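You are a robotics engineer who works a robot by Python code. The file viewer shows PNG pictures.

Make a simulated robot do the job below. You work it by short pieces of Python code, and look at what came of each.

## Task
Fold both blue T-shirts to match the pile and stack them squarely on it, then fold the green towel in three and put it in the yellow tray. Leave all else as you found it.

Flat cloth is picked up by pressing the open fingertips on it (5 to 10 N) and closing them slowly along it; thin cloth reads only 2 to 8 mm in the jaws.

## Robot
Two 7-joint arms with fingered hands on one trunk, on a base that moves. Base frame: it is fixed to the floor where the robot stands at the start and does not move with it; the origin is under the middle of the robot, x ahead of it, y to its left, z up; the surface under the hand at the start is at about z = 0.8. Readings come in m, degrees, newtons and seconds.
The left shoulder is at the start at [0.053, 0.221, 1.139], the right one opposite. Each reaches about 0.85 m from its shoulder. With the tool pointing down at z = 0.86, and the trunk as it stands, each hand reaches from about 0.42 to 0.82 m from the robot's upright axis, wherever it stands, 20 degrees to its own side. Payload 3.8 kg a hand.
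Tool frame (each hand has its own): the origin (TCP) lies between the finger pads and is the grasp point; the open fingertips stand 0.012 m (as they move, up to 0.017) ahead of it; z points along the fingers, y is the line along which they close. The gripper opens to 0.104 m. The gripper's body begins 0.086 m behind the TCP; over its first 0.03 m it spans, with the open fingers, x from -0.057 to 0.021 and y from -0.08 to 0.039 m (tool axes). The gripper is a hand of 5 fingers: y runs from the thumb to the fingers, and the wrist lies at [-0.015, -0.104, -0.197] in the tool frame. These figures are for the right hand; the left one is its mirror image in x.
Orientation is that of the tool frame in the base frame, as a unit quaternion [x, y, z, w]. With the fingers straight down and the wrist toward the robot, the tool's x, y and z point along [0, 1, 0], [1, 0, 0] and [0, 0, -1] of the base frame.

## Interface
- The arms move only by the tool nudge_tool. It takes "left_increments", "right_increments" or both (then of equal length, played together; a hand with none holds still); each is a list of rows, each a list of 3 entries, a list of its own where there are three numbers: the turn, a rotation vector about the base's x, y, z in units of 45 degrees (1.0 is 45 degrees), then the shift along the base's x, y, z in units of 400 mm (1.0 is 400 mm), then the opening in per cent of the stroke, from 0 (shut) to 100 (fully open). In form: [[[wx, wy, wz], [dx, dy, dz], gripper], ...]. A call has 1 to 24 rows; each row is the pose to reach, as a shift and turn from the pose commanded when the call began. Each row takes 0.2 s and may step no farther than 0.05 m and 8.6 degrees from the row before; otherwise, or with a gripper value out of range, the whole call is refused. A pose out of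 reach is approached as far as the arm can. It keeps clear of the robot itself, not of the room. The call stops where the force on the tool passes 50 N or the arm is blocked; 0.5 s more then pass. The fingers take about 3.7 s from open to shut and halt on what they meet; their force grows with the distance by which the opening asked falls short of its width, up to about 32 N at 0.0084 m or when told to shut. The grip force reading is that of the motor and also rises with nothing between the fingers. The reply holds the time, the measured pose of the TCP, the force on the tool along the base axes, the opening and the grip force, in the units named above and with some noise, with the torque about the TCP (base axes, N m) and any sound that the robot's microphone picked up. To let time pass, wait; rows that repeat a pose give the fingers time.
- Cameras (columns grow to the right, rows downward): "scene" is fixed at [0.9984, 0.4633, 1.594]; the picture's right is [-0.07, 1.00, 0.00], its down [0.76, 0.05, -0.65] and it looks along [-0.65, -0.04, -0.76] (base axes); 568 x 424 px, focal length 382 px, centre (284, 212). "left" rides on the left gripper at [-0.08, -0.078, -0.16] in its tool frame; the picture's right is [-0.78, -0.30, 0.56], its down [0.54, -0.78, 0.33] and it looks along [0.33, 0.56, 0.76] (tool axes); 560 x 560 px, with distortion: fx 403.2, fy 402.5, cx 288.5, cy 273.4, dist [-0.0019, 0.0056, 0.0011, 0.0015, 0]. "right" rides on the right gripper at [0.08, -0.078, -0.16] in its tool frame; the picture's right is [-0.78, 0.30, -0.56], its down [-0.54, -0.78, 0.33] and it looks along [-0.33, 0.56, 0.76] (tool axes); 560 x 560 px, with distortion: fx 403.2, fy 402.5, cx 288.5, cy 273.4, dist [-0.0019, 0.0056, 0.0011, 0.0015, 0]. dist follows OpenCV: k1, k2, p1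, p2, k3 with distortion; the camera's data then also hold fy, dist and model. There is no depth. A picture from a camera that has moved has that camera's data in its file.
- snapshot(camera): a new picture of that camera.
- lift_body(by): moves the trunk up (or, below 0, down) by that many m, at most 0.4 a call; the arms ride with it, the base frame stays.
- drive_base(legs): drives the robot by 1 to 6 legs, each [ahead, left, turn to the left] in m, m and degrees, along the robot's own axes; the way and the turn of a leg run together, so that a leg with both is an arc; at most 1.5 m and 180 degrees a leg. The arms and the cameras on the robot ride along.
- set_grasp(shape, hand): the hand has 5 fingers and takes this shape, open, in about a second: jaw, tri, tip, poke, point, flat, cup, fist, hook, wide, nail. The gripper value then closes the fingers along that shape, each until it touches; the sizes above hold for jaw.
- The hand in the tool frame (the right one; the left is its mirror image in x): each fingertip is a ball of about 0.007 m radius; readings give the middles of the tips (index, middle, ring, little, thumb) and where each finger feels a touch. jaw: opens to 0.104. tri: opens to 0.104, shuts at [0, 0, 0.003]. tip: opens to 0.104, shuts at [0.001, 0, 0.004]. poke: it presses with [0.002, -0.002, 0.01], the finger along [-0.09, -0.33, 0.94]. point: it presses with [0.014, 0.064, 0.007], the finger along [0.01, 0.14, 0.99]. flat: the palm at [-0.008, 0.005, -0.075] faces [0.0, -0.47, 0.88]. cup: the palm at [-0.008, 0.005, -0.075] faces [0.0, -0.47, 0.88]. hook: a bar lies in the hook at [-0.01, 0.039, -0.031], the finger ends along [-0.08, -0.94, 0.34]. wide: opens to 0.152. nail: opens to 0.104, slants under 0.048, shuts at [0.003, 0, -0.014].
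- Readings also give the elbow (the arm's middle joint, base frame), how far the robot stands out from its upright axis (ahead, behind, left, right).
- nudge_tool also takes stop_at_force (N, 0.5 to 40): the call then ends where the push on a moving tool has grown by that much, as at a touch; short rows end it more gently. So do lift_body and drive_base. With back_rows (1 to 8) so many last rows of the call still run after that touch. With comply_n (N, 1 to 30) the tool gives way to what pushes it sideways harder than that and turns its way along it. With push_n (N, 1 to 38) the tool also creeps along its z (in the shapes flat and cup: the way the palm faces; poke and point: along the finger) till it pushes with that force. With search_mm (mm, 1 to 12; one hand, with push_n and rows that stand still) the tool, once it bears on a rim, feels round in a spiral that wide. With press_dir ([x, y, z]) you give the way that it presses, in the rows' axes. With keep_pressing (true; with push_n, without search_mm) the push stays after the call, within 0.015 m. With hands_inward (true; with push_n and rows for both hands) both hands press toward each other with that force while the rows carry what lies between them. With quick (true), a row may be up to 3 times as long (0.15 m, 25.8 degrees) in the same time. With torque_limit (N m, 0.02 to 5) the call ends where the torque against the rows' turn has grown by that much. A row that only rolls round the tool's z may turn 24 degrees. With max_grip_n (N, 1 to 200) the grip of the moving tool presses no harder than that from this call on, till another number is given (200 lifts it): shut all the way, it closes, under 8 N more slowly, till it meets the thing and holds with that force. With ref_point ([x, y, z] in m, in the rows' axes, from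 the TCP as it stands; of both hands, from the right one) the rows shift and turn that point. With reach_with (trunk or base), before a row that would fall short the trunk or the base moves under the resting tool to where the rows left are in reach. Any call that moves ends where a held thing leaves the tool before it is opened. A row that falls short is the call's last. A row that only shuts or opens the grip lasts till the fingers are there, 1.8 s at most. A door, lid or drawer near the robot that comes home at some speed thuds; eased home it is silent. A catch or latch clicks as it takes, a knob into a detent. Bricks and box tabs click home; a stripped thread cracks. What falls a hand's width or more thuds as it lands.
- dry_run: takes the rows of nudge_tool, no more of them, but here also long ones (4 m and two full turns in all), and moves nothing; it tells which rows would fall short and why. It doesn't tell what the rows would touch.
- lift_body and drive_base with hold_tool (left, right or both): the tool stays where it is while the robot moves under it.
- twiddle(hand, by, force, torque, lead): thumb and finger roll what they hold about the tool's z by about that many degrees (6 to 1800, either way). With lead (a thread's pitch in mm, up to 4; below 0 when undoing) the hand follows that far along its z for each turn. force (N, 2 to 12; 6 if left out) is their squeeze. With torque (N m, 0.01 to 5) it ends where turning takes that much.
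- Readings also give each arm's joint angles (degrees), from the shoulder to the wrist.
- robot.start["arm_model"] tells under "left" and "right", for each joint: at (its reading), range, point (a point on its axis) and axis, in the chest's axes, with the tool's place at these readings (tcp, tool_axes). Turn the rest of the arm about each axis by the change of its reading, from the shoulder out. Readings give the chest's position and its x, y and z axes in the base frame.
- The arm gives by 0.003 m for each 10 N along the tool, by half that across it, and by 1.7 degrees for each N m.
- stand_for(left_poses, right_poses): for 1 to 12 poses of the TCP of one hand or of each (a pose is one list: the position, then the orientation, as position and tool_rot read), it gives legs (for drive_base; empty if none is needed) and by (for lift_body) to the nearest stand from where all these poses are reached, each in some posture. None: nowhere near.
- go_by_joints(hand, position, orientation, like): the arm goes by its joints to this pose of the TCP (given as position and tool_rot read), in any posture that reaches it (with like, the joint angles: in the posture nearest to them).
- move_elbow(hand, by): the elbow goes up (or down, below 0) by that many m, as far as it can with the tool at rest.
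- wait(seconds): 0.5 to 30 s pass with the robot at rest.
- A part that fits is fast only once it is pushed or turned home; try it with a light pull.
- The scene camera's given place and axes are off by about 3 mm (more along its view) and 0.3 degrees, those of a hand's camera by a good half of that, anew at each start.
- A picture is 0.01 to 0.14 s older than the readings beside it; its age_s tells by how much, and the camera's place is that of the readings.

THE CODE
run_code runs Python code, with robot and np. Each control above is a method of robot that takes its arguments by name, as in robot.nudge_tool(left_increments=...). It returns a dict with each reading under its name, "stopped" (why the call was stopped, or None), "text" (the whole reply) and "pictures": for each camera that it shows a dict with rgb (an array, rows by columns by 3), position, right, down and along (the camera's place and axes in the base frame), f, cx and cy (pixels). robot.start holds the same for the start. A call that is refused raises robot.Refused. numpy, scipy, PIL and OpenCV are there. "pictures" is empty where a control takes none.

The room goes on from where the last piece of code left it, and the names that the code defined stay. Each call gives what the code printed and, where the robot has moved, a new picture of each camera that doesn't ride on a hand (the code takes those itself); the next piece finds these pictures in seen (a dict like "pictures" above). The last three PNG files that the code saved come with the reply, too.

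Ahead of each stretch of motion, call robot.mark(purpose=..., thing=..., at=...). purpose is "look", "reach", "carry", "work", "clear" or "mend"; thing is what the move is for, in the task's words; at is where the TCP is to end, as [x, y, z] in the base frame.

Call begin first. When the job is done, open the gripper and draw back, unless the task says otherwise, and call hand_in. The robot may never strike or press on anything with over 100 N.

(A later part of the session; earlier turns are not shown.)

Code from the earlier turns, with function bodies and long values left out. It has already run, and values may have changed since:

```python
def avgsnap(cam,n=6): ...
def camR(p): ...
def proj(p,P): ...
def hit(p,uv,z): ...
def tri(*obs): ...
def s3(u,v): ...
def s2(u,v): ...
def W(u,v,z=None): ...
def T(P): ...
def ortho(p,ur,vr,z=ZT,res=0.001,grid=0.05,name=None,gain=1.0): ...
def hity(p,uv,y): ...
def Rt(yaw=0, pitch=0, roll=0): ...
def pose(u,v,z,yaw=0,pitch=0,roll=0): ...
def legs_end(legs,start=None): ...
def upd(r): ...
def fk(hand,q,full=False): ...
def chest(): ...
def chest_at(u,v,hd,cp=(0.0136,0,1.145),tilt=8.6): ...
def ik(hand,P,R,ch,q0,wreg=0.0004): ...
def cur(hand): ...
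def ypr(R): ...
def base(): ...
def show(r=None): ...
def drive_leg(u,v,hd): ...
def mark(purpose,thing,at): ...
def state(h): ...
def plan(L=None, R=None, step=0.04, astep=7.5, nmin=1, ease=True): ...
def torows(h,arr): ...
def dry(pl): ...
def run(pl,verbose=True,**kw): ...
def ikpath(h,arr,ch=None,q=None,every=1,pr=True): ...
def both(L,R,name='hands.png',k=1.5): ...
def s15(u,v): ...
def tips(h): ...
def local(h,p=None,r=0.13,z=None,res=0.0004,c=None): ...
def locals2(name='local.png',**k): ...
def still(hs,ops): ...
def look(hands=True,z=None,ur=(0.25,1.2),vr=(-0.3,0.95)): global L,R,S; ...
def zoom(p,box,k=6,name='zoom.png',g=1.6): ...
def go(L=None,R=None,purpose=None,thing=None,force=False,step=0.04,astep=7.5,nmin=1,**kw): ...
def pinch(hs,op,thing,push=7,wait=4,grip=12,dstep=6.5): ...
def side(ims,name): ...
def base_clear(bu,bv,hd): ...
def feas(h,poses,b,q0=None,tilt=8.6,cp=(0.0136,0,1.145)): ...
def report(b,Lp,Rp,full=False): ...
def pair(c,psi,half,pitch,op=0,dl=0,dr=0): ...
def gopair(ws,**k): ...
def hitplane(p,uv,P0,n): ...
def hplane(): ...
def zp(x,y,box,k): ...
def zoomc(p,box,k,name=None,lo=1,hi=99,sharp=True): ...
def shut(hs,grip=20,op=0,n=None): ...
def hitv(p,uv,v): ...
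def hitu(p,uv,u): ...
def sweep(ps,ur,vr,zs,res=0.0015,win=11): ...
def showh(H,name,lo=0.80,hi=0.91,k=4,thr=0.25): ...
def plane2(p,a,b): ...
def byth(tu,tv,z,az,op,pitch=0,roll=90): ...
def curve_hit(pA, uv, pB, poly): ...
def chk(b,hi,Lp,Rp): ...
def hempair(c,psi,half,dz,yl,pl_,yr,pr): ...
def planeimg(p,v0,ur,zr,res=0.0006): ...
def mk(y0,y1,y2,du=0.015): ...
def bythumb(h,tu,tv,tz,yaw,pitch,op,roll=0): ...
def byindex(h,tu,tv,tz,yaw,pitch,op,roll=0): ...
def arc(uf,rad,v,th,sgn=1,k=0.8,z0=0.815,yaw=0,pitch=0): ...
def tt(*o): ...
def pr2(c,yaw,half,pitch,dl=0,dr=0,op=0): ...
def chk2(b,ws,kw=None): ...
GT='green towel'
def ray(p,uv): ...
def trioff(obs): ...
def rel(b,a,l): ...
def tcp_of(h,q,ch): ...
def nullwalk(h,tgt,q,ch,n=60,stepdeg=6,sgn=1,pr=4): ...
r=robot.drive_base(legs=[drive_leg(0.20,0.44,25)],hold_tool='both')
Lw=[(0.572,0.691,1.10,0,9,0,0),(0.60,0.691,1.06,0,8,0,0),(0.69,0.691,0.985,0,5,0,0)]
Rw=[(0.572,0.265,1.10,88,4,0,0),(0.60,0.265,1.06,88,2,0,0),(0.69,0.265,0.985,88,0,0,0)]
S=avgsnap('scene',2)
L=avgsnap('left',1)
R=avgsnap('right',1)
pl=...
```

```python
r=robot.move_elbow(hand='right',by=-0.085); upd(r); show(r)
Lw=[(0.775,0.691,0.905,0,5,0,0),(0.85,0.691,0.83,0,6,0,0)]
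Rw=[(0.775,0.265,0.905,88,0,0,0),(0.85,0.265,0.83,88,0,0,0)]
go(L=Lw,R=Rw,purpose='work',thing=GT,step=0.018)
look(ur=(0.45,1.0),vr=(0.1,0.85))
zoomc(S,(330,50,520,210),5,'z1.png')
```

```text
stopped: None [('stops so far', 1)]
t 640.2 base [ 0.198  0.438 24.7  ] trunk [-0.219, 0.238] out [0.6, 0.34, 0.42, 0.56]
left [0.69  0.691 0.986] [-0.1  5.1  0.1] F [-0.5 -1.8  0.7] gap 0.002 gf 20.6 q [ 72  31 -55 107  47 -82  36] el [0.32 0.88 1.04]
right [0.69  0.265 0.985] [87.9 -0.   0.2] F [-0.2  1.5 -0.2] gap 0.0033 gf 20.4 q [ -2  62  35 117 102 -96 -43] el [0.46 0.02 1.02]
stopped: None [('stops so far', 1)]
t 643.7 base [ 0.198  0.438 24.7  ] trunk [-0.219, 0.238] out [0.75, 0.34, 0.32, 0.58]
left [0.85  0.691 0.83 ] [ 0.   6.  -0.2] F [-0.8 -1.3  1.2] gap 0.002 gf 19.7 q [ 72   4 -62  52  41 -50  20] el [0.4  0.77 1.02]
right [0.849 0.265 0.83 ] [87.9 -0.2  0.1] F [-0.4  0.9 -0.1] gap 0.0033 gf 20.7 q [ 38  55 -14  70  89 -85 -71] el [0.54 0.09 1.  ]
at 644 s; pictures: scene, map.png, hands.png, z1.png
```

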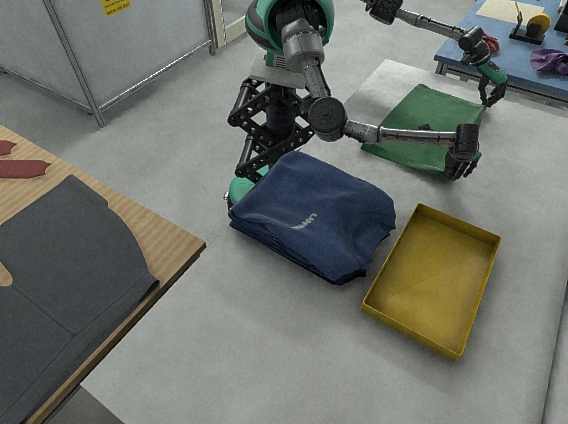

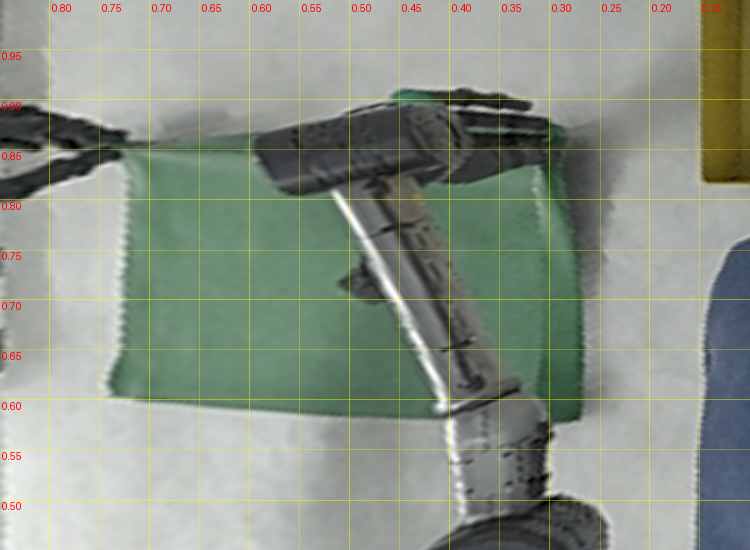

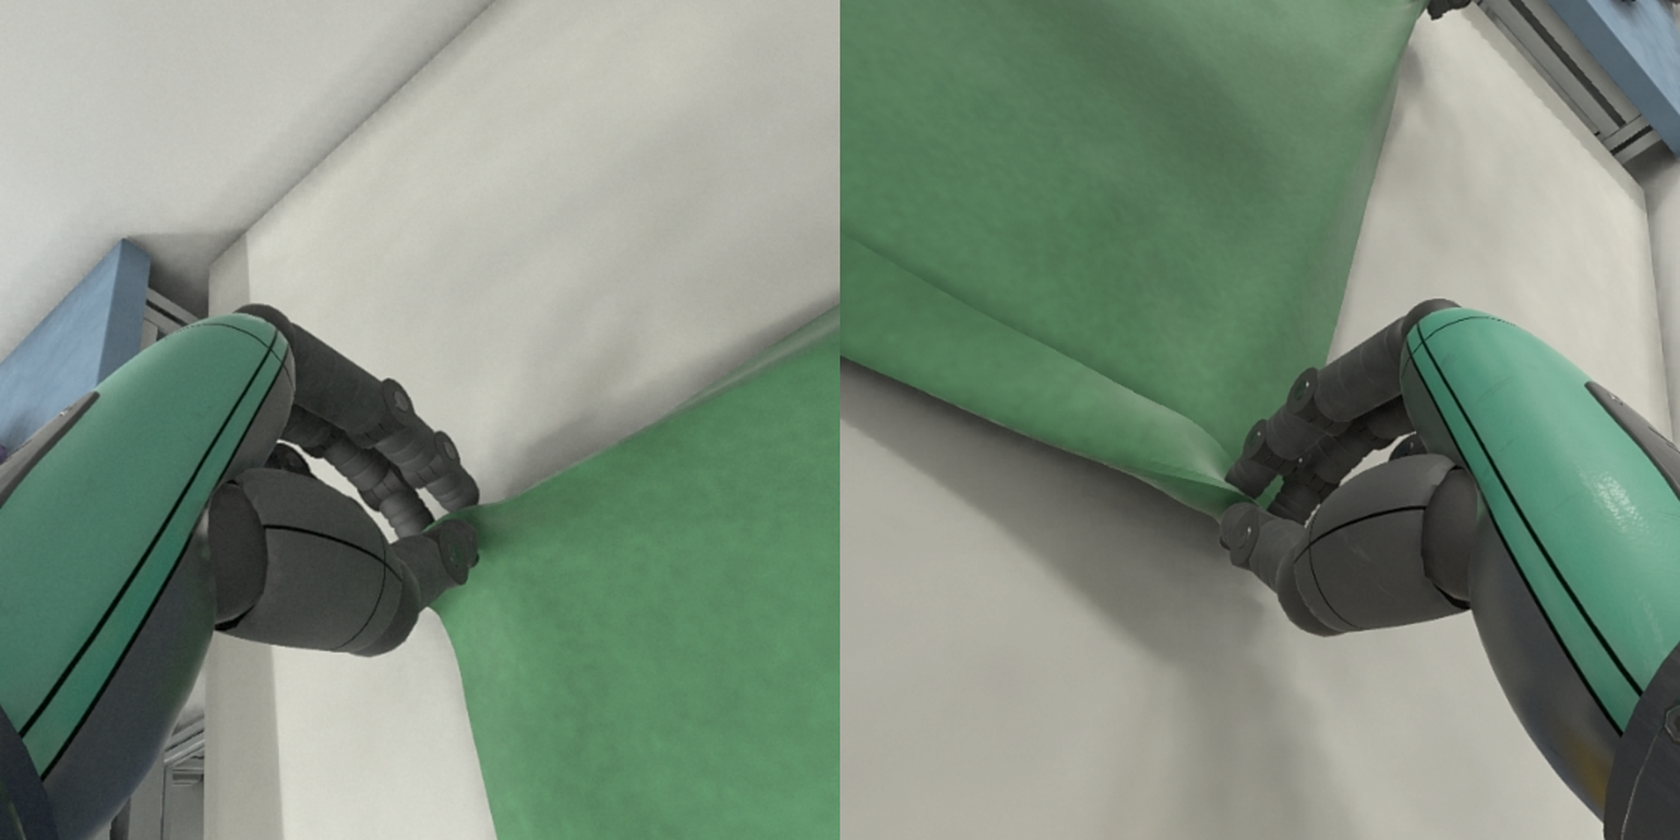

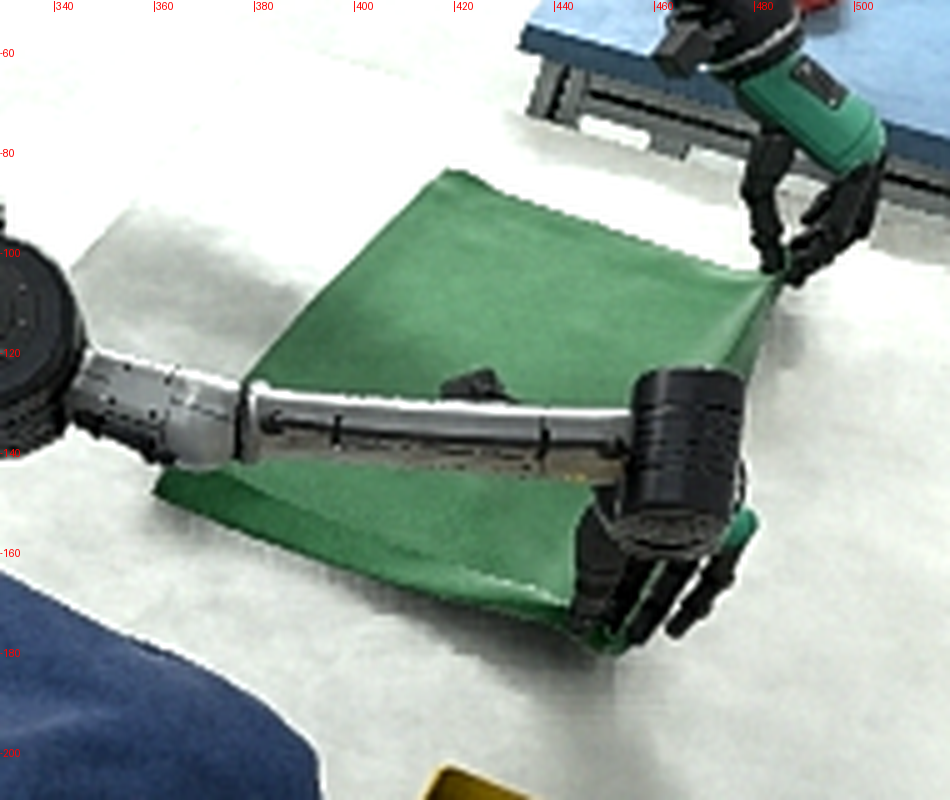

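```python
mark('clear',GT,(0.856,0.69,0.818))
aL=np.array([[0.853,0.691,0.824,0,6,0,0],[0.856,0.691,0.819,0,5,0,0],[0.856,0.691,0.819,0,5,0,18],[0.856,0.691,0.819,0,5,0,32],[0.856,0.691,0.819,0,5,0,32]],float)
run({'left':aL})
L=avgsnap('left',1);both(L,R)
Lw=[(0.858,0.69,0.85,0,5,0,34),(0.74,0.55,0.92,-35,2,0,40),(0.615,0.335,0.895,-80,0,0,46)]
pl=plan(L=Lw); print(dry(pl)); _=ikpath('left',pl['left'],every=3)
```

```text
stopped: None [('left_mean force', [-0.19, -0.41, 0.91]), ('right_mean force', [-0.45, -0.2, -0.1]), ('stops so far', 1)]
t 645.9 base [ 0.198  0.438 24.7  ] trunk [-0.219, 0.238] out [0.77, 0.34, 0.32, 0.58]
left [0.856 0.691 0.819] [ 0.2  5.  -0. ] F [-0.4 -0.1  0.9] gap 0.031 gf 0.2 q [ 73   2 -62  46  42 -49  18] el [0.41 0.76 1.03]
right [0.85  0.265 0.83 ] [87.9 -0.2  0.1] F [-0.4  0.3 -0.1] gap 0.0033 gf 20.0 q [ 38  55 -14  70  89 -85 -71] el [0.54 0.09 1.  ]
[('every row is in reach', '')]
left [0.86 0.69 0.84 0.13 5.   0.  ] err 0.000 0.0 [ 75   2 -62  47  42 -51  18] [0.41 0.76 1.03]
left [  0.81   0.63   0.9  -15.37   3.58   0.  ] err 0.000 0.0 [ 75   9 -61  70  51 -63  12] [0.4  0.79 1.04]
left [  0.74   0.54   0.92 -36.35   1.92   0.  ] err 0.000 0.0 [ 73  10 -62  84  60 -69   2] [0.39 0.8  1.03]
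left [  0.68   0.45   0.92 -57.09   0.81   0.  ] err 0.000 0.0 [ 72   4 -66  88  67 -71  -8] [0.4  0.77 1.02]
left [  0.62   0.35   0.9  -76.84   0.07   0.  ] err 0.000 0.0 [ 71  -7 -71  83  71 -72 -20] [0.42 0.71 1.02]
at 646 s; pictures: scene, hands.png
```

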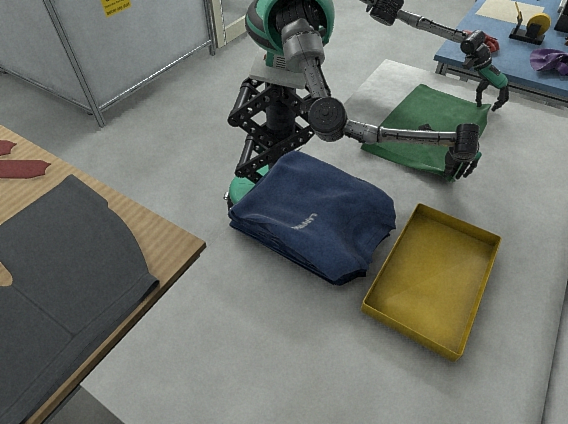

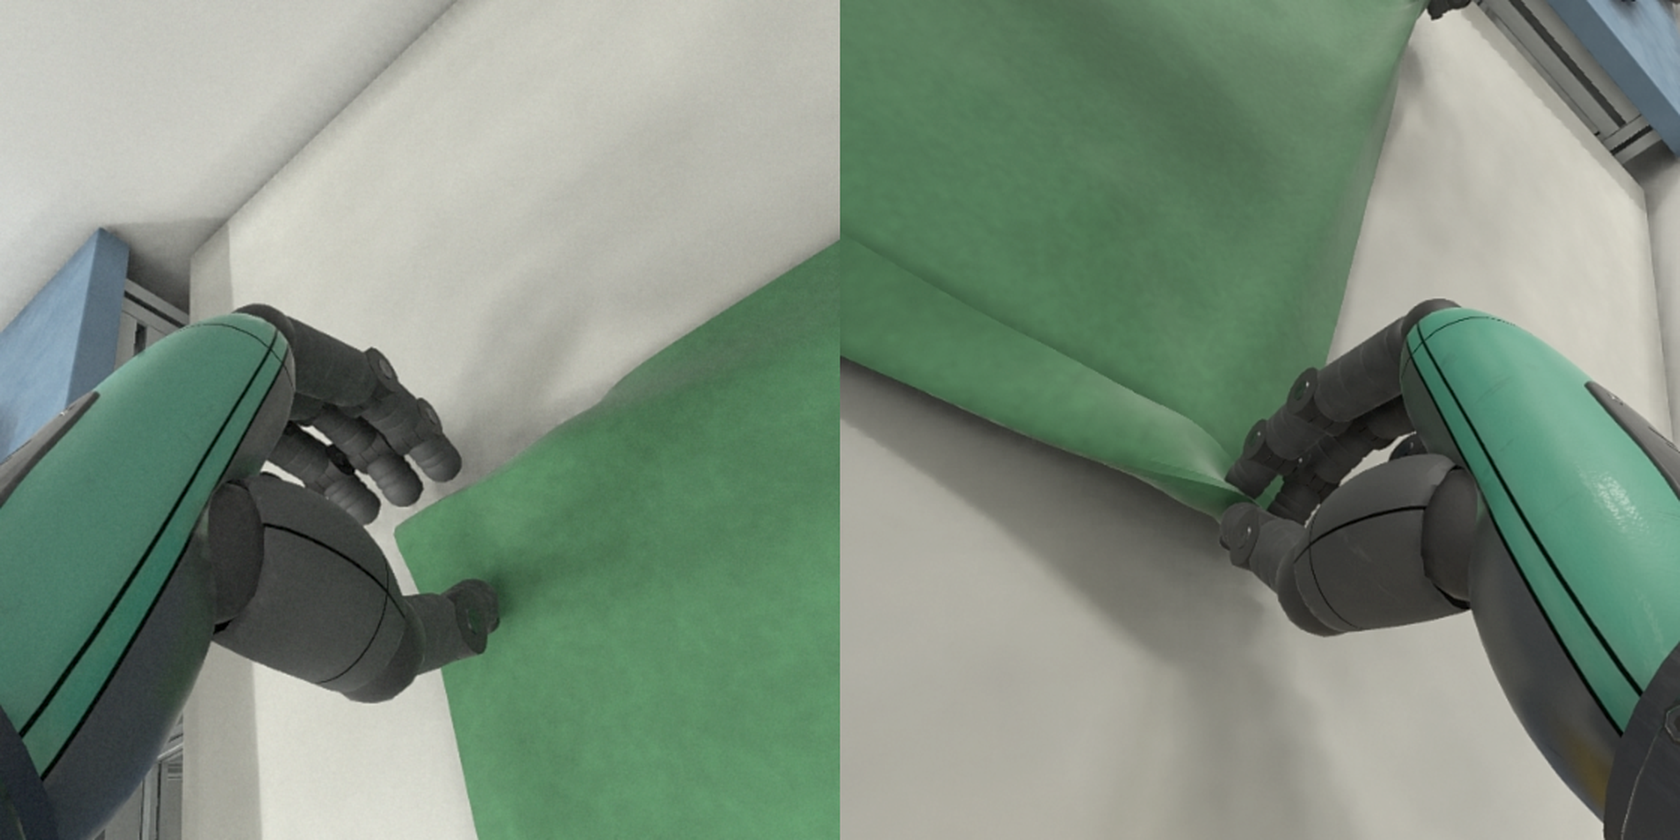

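```python
go(L=Lw,purpose='reach',thing=GT)
look(ur=(0.45,1.0),vr=(0.1,0.85))
zoomc(S,(330,50,520,210),5,'z1.png')
```

```text
stopped: None [('stops so far', 1)]
t 649.2 base [ 0.198  0.438 24.7  ] trunk [-0.219, 0.238] out [0.58, 0.34, 0.32, 0.58]
left [0.615 0.336 0.895] [-79.8  -0.   -0.3] F [-0.4 -0.5  1.3] gap 0.0458 gf 0.1 q [ 81  -7 -82  82  83 -63 -20] el [0.43 0.71 1.06]
right [0.85  0.265 0.83 ] [88.1 -0.1 -0.1] F [-0.2  0.4 -0.1] gap 0.0033 gf 20.0 q [ 38  55 -14  70  89 -85 -71] el [0.54 0.09 1.  ]
at 649 s; pictures: scene, map.png, hands.png, z1.png
```

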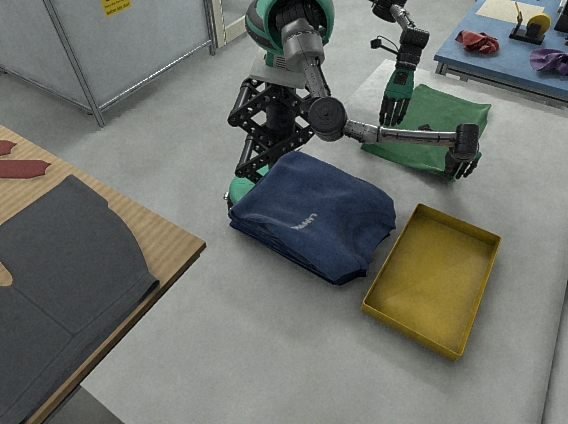

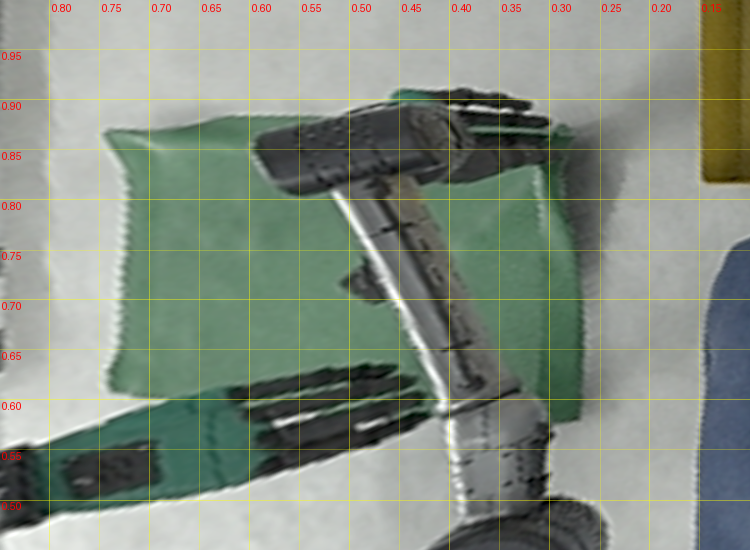

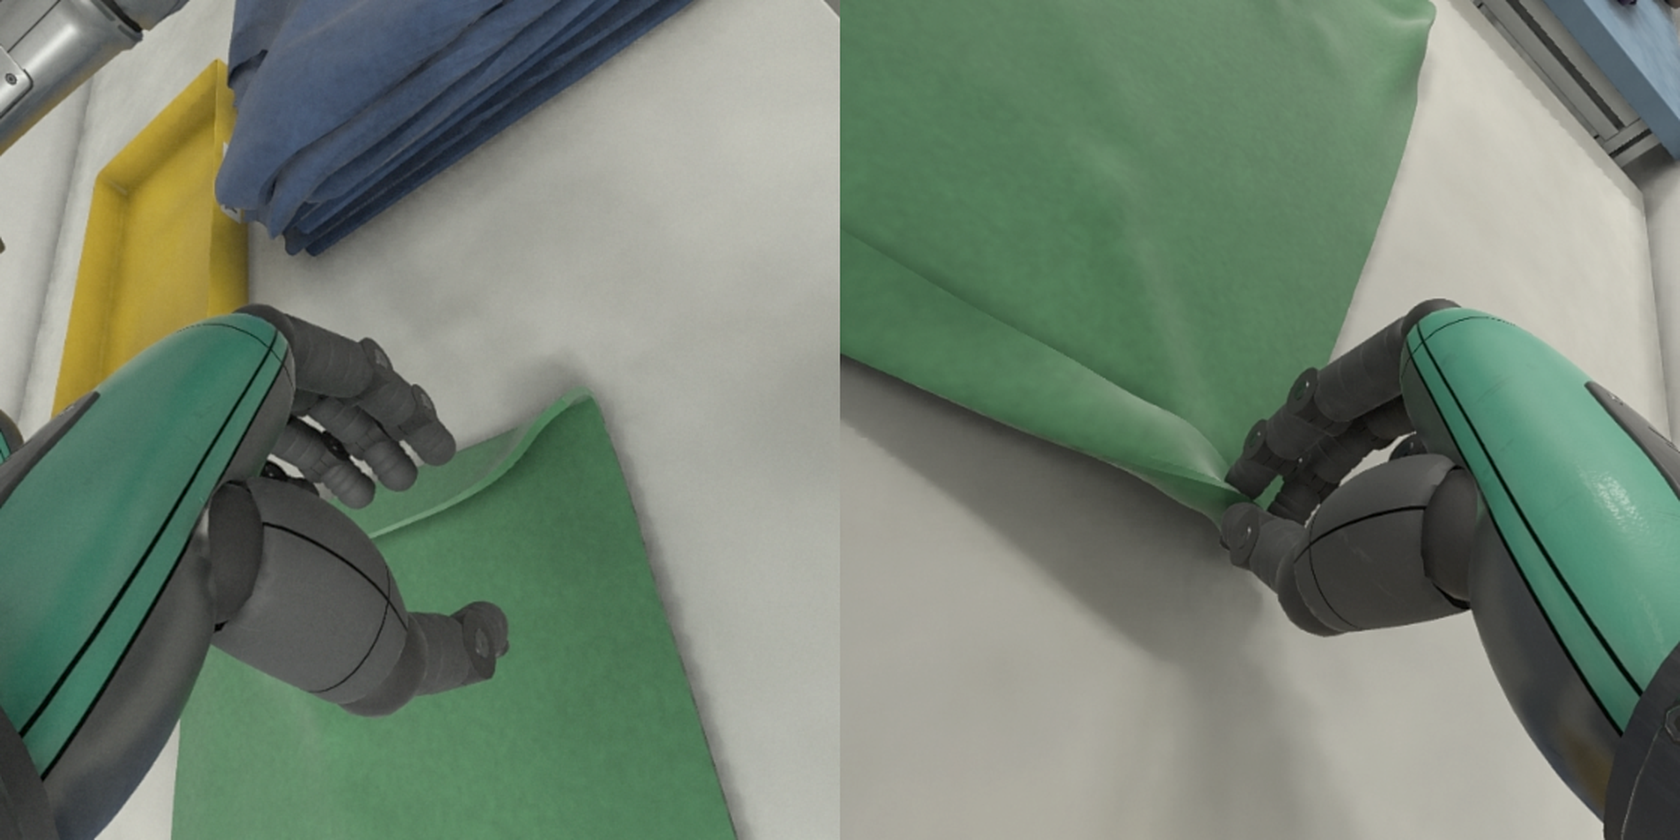

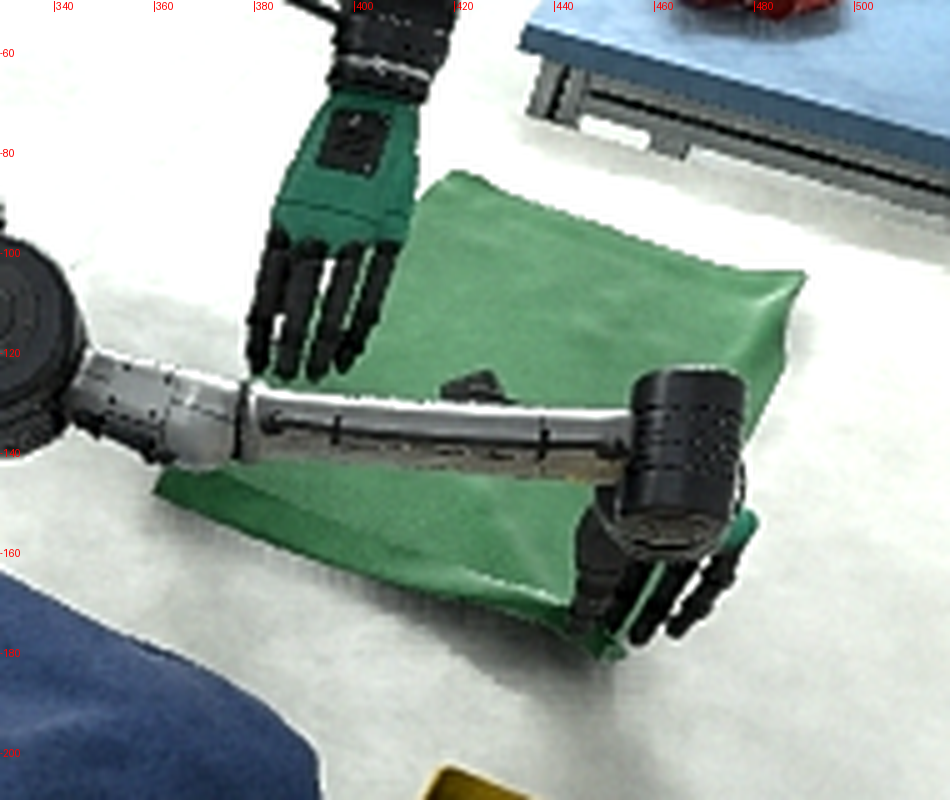

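```python
zoomc(L,(230,230,450,400),5,'z1.png')
for uv in [(385,259),(399,268),(365,280),(347,303),(313,331),(250,357),(300,302)]:
    print(uv,[T(hit(L,uv,z)).round(3) for z in (0.803,0.815,0.825,0.835)])
poly=[(0,155),(60,188),(130,226),(200,263),(235,280)]
for uv in [(250,357),(280,346)]:
    try: p,e=curve_hit(L,uv,R,poly); print(T(p).round(3),e)
    except Exception as ex: print(ex)
for uv in [(410,300),(450,440),(488,555)]: print('near edge',T(hit(L,uv,0.802)).round(3))
for uv in [(115,555),(120,480)]: print('far edge L',T(hit(L,uv,0.802)).round(3))
for uv in [(327,240),(360,150),(385,68)]: print('far edge R',T(hit(R,uv,0.802)).round(3))
for uv in [(418.5,84),(430,90),(450,96),(475,103),(490,103.5),(360,147.5)]: print('S',uv,[T(hit(S,uv,z)).round(3) for z in (0.802,0.812)])
```

```text
(385, 259) [array([0.585, 0.26 , 0.803]), array([0.582, 0.267, 0.815]), array([0.58 , 0.272, 0.825]), array([0.577, 0.278, 0.835])]
(399, 268) [array([0.578, 0.271, 0.803]), array([0.575, 0.277, 0.815]), array([0.573, 0.282, 0.825]), array([0.571, 0.287, 0.835])]
(365, 280) [array([0.603, 0.269, 0.803]), array([0.599, 0.276, 0.815]), array([0.596, 0.281, 0.825]), array([0.593, 0.286, 0.835])]
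(347, 303) [array([0.621, 0.281, 0.803]), array([0.616, 0.286, 0.815]), array([0.612, 0.291, 0.825]), array([0.609, 0.296, 0.835])]
(313, 331) [array([0.652, 0.292, 0.803]), array([0.646, 0.297, 0.815]), array([0.641, 0.301, 0.825]), array([0.636, 0.305, 0.835])]
(250, 357) [array([0.713, 0.293, 0.803]), array([0.704, 0.298, 0.815]), array([0.696, 0.302, 0.825]), array([0.689, 0.306, 0.835])]
(300, 302) [array([0.659, 0.265, 0.803]), array([0.652, 0.271, 0.815]), array([0.647, 0.277, 0.825]), array([0.641, 0.282, 0.835])]
[0.712 0.293 0.804] 0.605942921010065
[0.692 0.287 0.788] 35.40970859170457
near edge [0.578 0.296 0.802]
near edge [0.582 0.382 0.802]
near edge [0.582 0.435 0.802]
far edge L [0.875 0.413 0.802]
far edge L [0.873 0.358 0.802]
far edge R [0.874 0.367 0.802]
far edge R [0.88  0.472 0.802]
far edge R [0.882 0.608 0.802]
S (418.5, 84) [array([0.604, 0.734, 0.802]), array([0.608, 0.717, 0.812])]
S (430, 90) [array([0.655, 0.718, 0.802]), array([0.658, 0.701, 0.812])]
S (450, 96) [array([0.73 , 0.719, 0.802]), array([0.732, 0.702, 0.812])]
S (475, 103) [array([0.82 , 0.724, 0.802]), array([0.82 , 0.706, 0.812])]
S (490, 103.5) [array([0.866, 0.75 , 0.802]), array([0.866, 0.732, 0.812])]
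S (360, 147.5) [array([0.579, 0.275, 0.802]), array([0.582, 0.263, 0.812])]
at 649 s; pictures: z1.png
```

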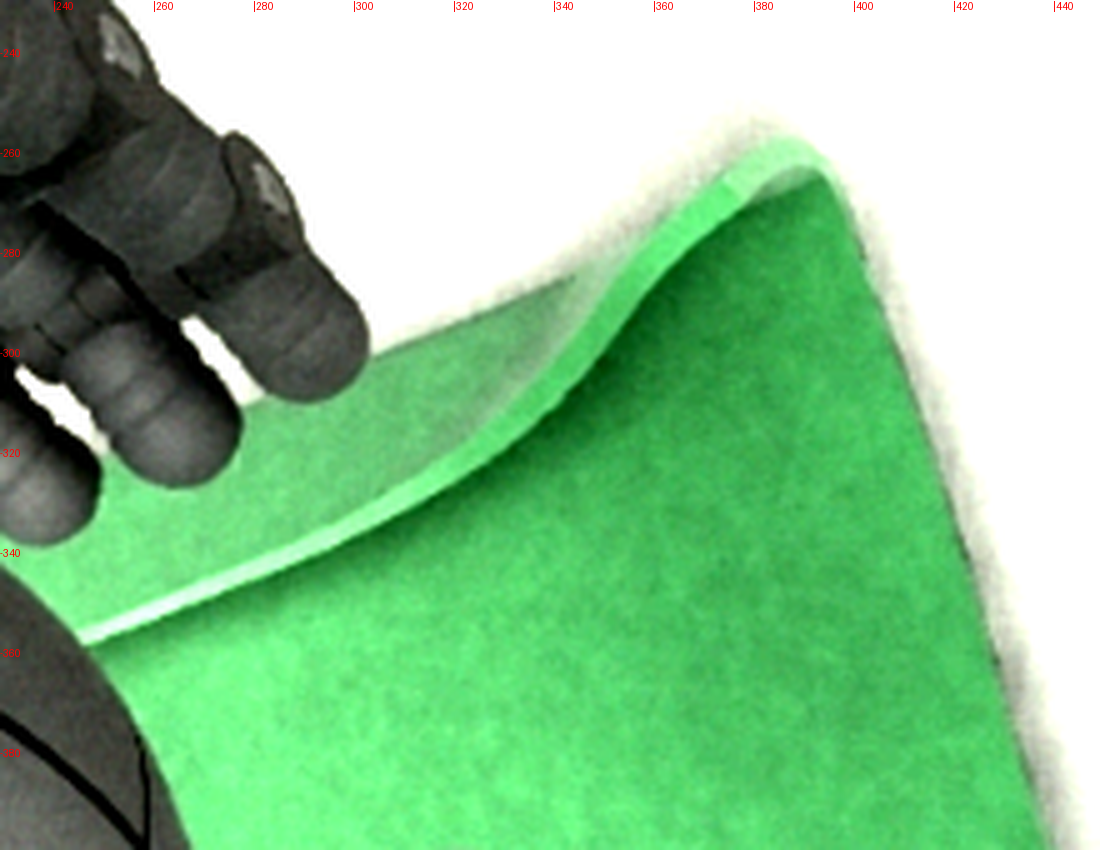

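```python
go(L=[(0.601,0.285,0.85,-86,0,0,40),(0.600,0.279,0.817,-88,0,0,40)],purpose='reach',thing=GT,step=0.022)
print(tips('left').round(3))
L=avgsnap('left',1);zoomc(L,(180,230,450,460),4,'z1.png')
```

```text
stopped: None [('stops so far', 1)]
t 650.9 base [ 0.198  0.438 24.7  ] trunk [-0.219, 0.238] out [0.58, 0.34, 0.32, 0.58]
left [0.6   0.279 0.817] [-88.3  -0.    0.4] F [-0.5 -0.4  0.8] gap 0.0411 gf 0.1 q [ 77 -18 -91  68  87 -55 -33] el [0.43 0.66 1.04]
right [0.85  0.265 0.83 ] [88.1 -0.1 -0.1] F [-0.1  0.3  0. ] gap 0.0033 gf 20.4 q [ 38  55 -14  70  89 -85 -71] el [0.54 0.09 1.  ]
[[0.595 0.25  0.813]
 [0.612 0.251 0.812]
 [0.629 0.25  0.816]
 [0.644 0.25  0.829]
 [0.6   0.308 0.814]]
at 651 s; pictures: scene, z1.png
```

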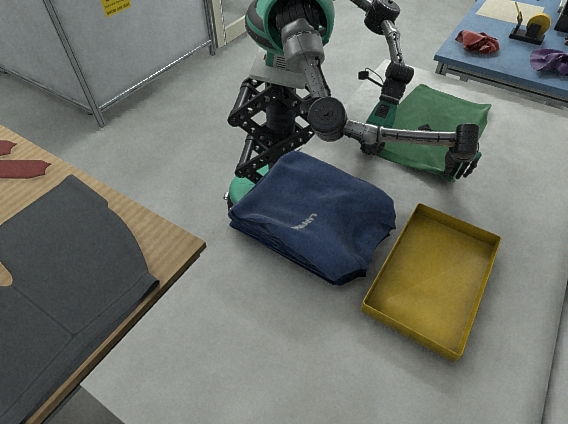

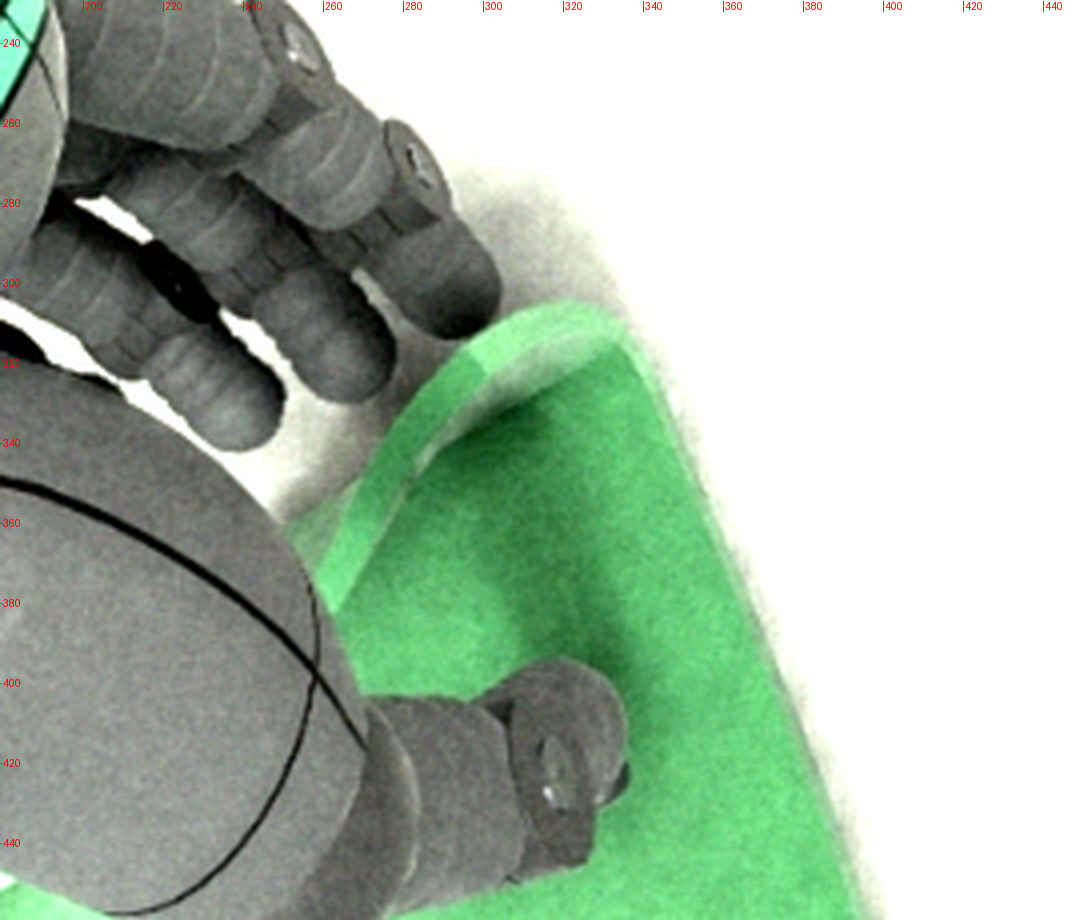

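```python
aL=np.array([[0.599,0.279-0.0007*min(i,5),0.8165,-88,0,0,o] for i,o in enumerate((33,26,19,12,5,0,0,0,0))],float)
mark('reach',GT,(0.599,0.275,0.8165))
run({'left':aL},max_grip_n=20)
Lw=[(0.599,0.283,0.845,-88,2,0,0),(0.599,0.315,0.885,-87,6,0,0),(0.599,0.37,0.912,-86,11,0,0)]
Rw=[(0.85,0.272,0.852,88,0,0,0),(0.85,0.303,0.882,88,-2,0,0),(0.85,0.355,0.90,88,-4,0,0)]
go(L=Lw,R=Rw,purpose='work',thing=GT,step=0.018)
look(ur=(0.45,1.0),vr=(0.1,0.85))
zoomc(S,(330,50,520,210),5,'z1.png')
```

```text
stopped: None [('left_mean force', [0.24, -0.48, 0.86]), ('right_mean force', [-0.39, -0.08, 0.03]), ('stops so far', 1)]
t 654.2 base [ 0.198  0.438 24.7  ] trunk [-0.219, 0.238] out [0.58, 0.34, 0.32, 0.58]
left [0.599 0.276 0.816] [-88.2   0.3  -0.2] F [-0.3 -0.4  0.9] gap 0.0077 gf 20.2 q [ 76 -18 -91  68  87 -55 -33] el [0.43 0.66 1.04]
right [0.85  0.265 0.83 ] [88.1 -0.1 -0.1] F [-0.2  0.4  0. ] gap 0.0033 gf 20.5 q [ 38  55 -14  70  89 -85 -71] el [0.54 0.09 1.  ]
stopped: None [('stops so far', 1)]
t 656.6 base [ 0.198  0.438 24.7  ] trunk [-0.219, 0.238] out [0.62, 0.34, 0.32, 0.5]
left [0.599 0.369 0.912] [-85.7  10.9  -0. ] F [-0.2 -0.5  0.4] gap 0.0064 gf 19.9 q [ 82   5 -83  92  98 -54 -33] el [0.41 0.78 1.06]
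right [0.85  0.356 0.9  ] [88.  -3.9 -0.1] F [-0.3 -0.1 -0.2] gap 0.0033 gf 19.8 q [ 52  49 -21  77  81 -90 -54] el [0.57 0.13 1.01]
at 657 s; pictures: scene, map.png, hands.png, z1.png
```

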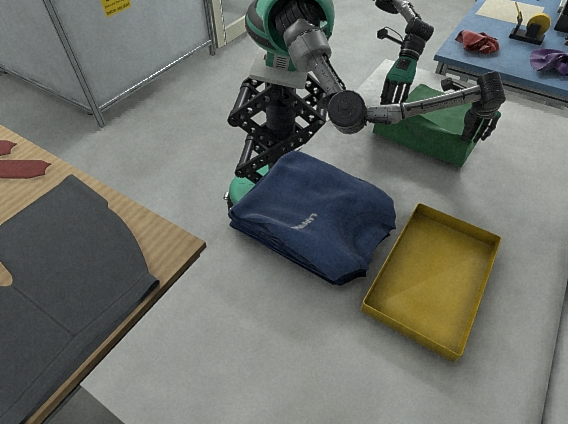

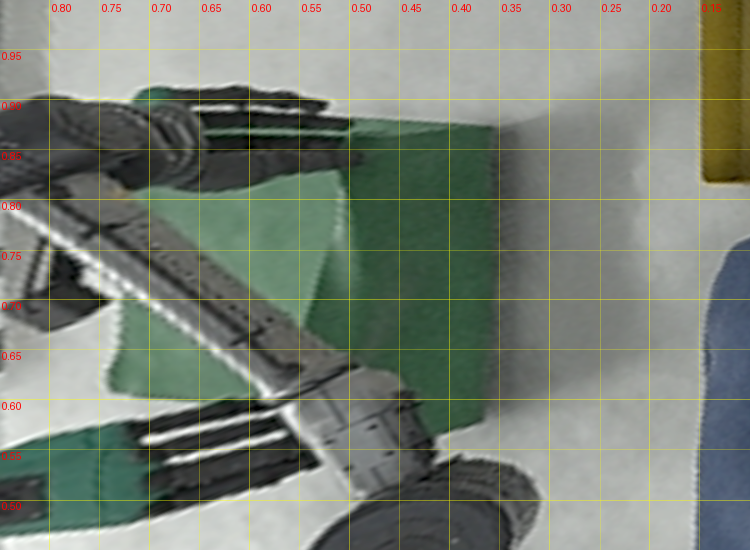

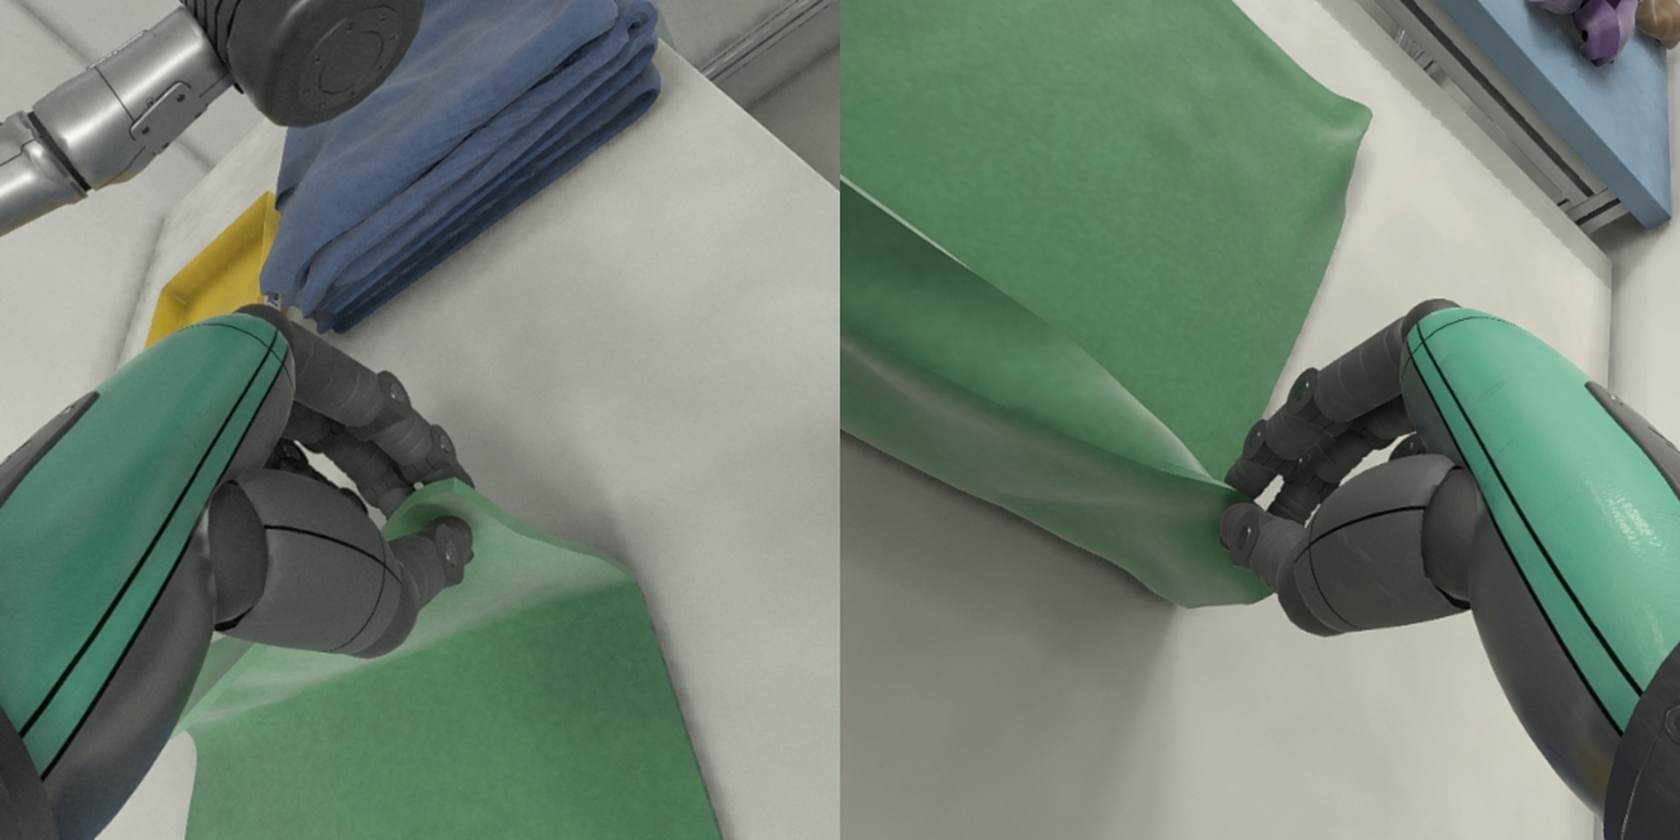

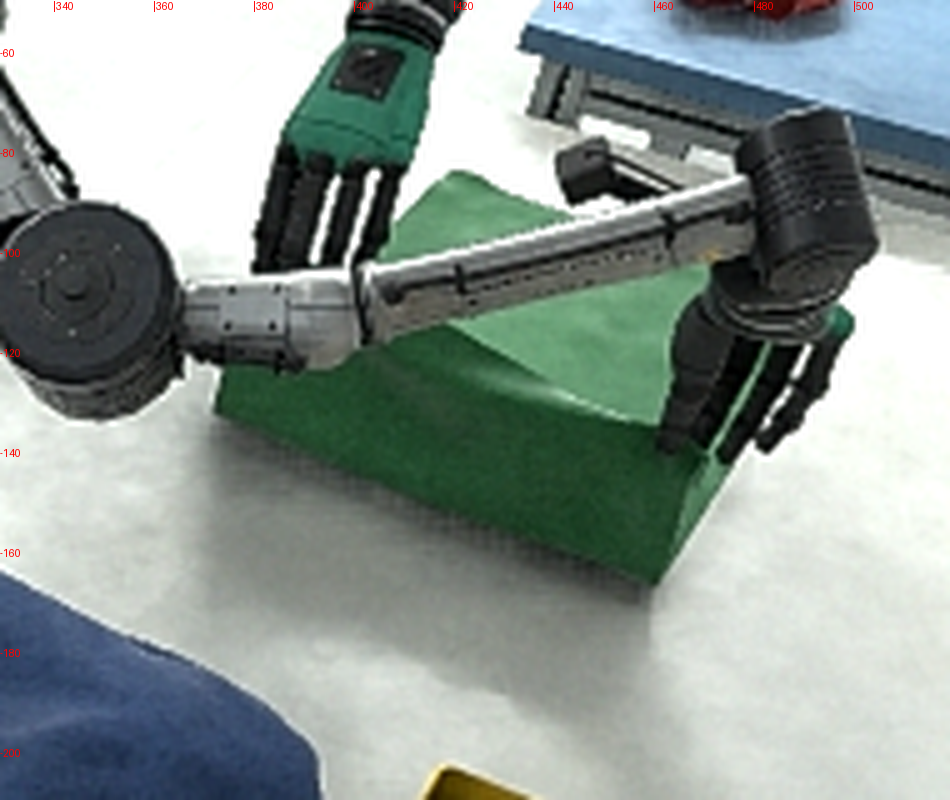

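```python
Lw=[(0.599,0.43,0.905,-86,17,0,0),(0.599,0.48,0.868,-86,23,0,0),(0.599,0.508,0.833,-86,28,0,0)]
Rw=[(0.85,0.41,0.893,88,-6,0,0),(0.85,0.457,0.862,88,-9,0,0),(0.85,0.485,0.832,88,-12,0,0)]
go(L=Lw,R=Rw,purpose='work',thing=GT,step=0.018)
look(ur=(0.45,1.0),vr=(0.1,0.85))
zoomc(S,(330,50,520,210),5,'z1.png')
```

```text
stopped: None [('stops so far', 1)]
t 662.4 base [ 0.198  0.438 24.7  ] trunk [-0.219, 0.238] out [0.68, 0.34, 0.4, 0.43]
left [0.599 0.509 0.833] [-85.9  27.8  -0.2] F [-0.5 -0.4  1. ] gap 0.0062 gf 20.2 q [ 60  27 -70  90 116 -57 -73] el [0.31 0.85 0.98]
right [0.85  0.485 0.832] [ 88.  -12.2  -0.1] F [-0.2  0.2  0. ] gap 0.0033 gf 20.2 q [ 61  30 -36  65  65 -85 -48] el [0.6  0.23 1.  ]
at 663 s; pictures: scene, map.png, hands.png, z1.png
```

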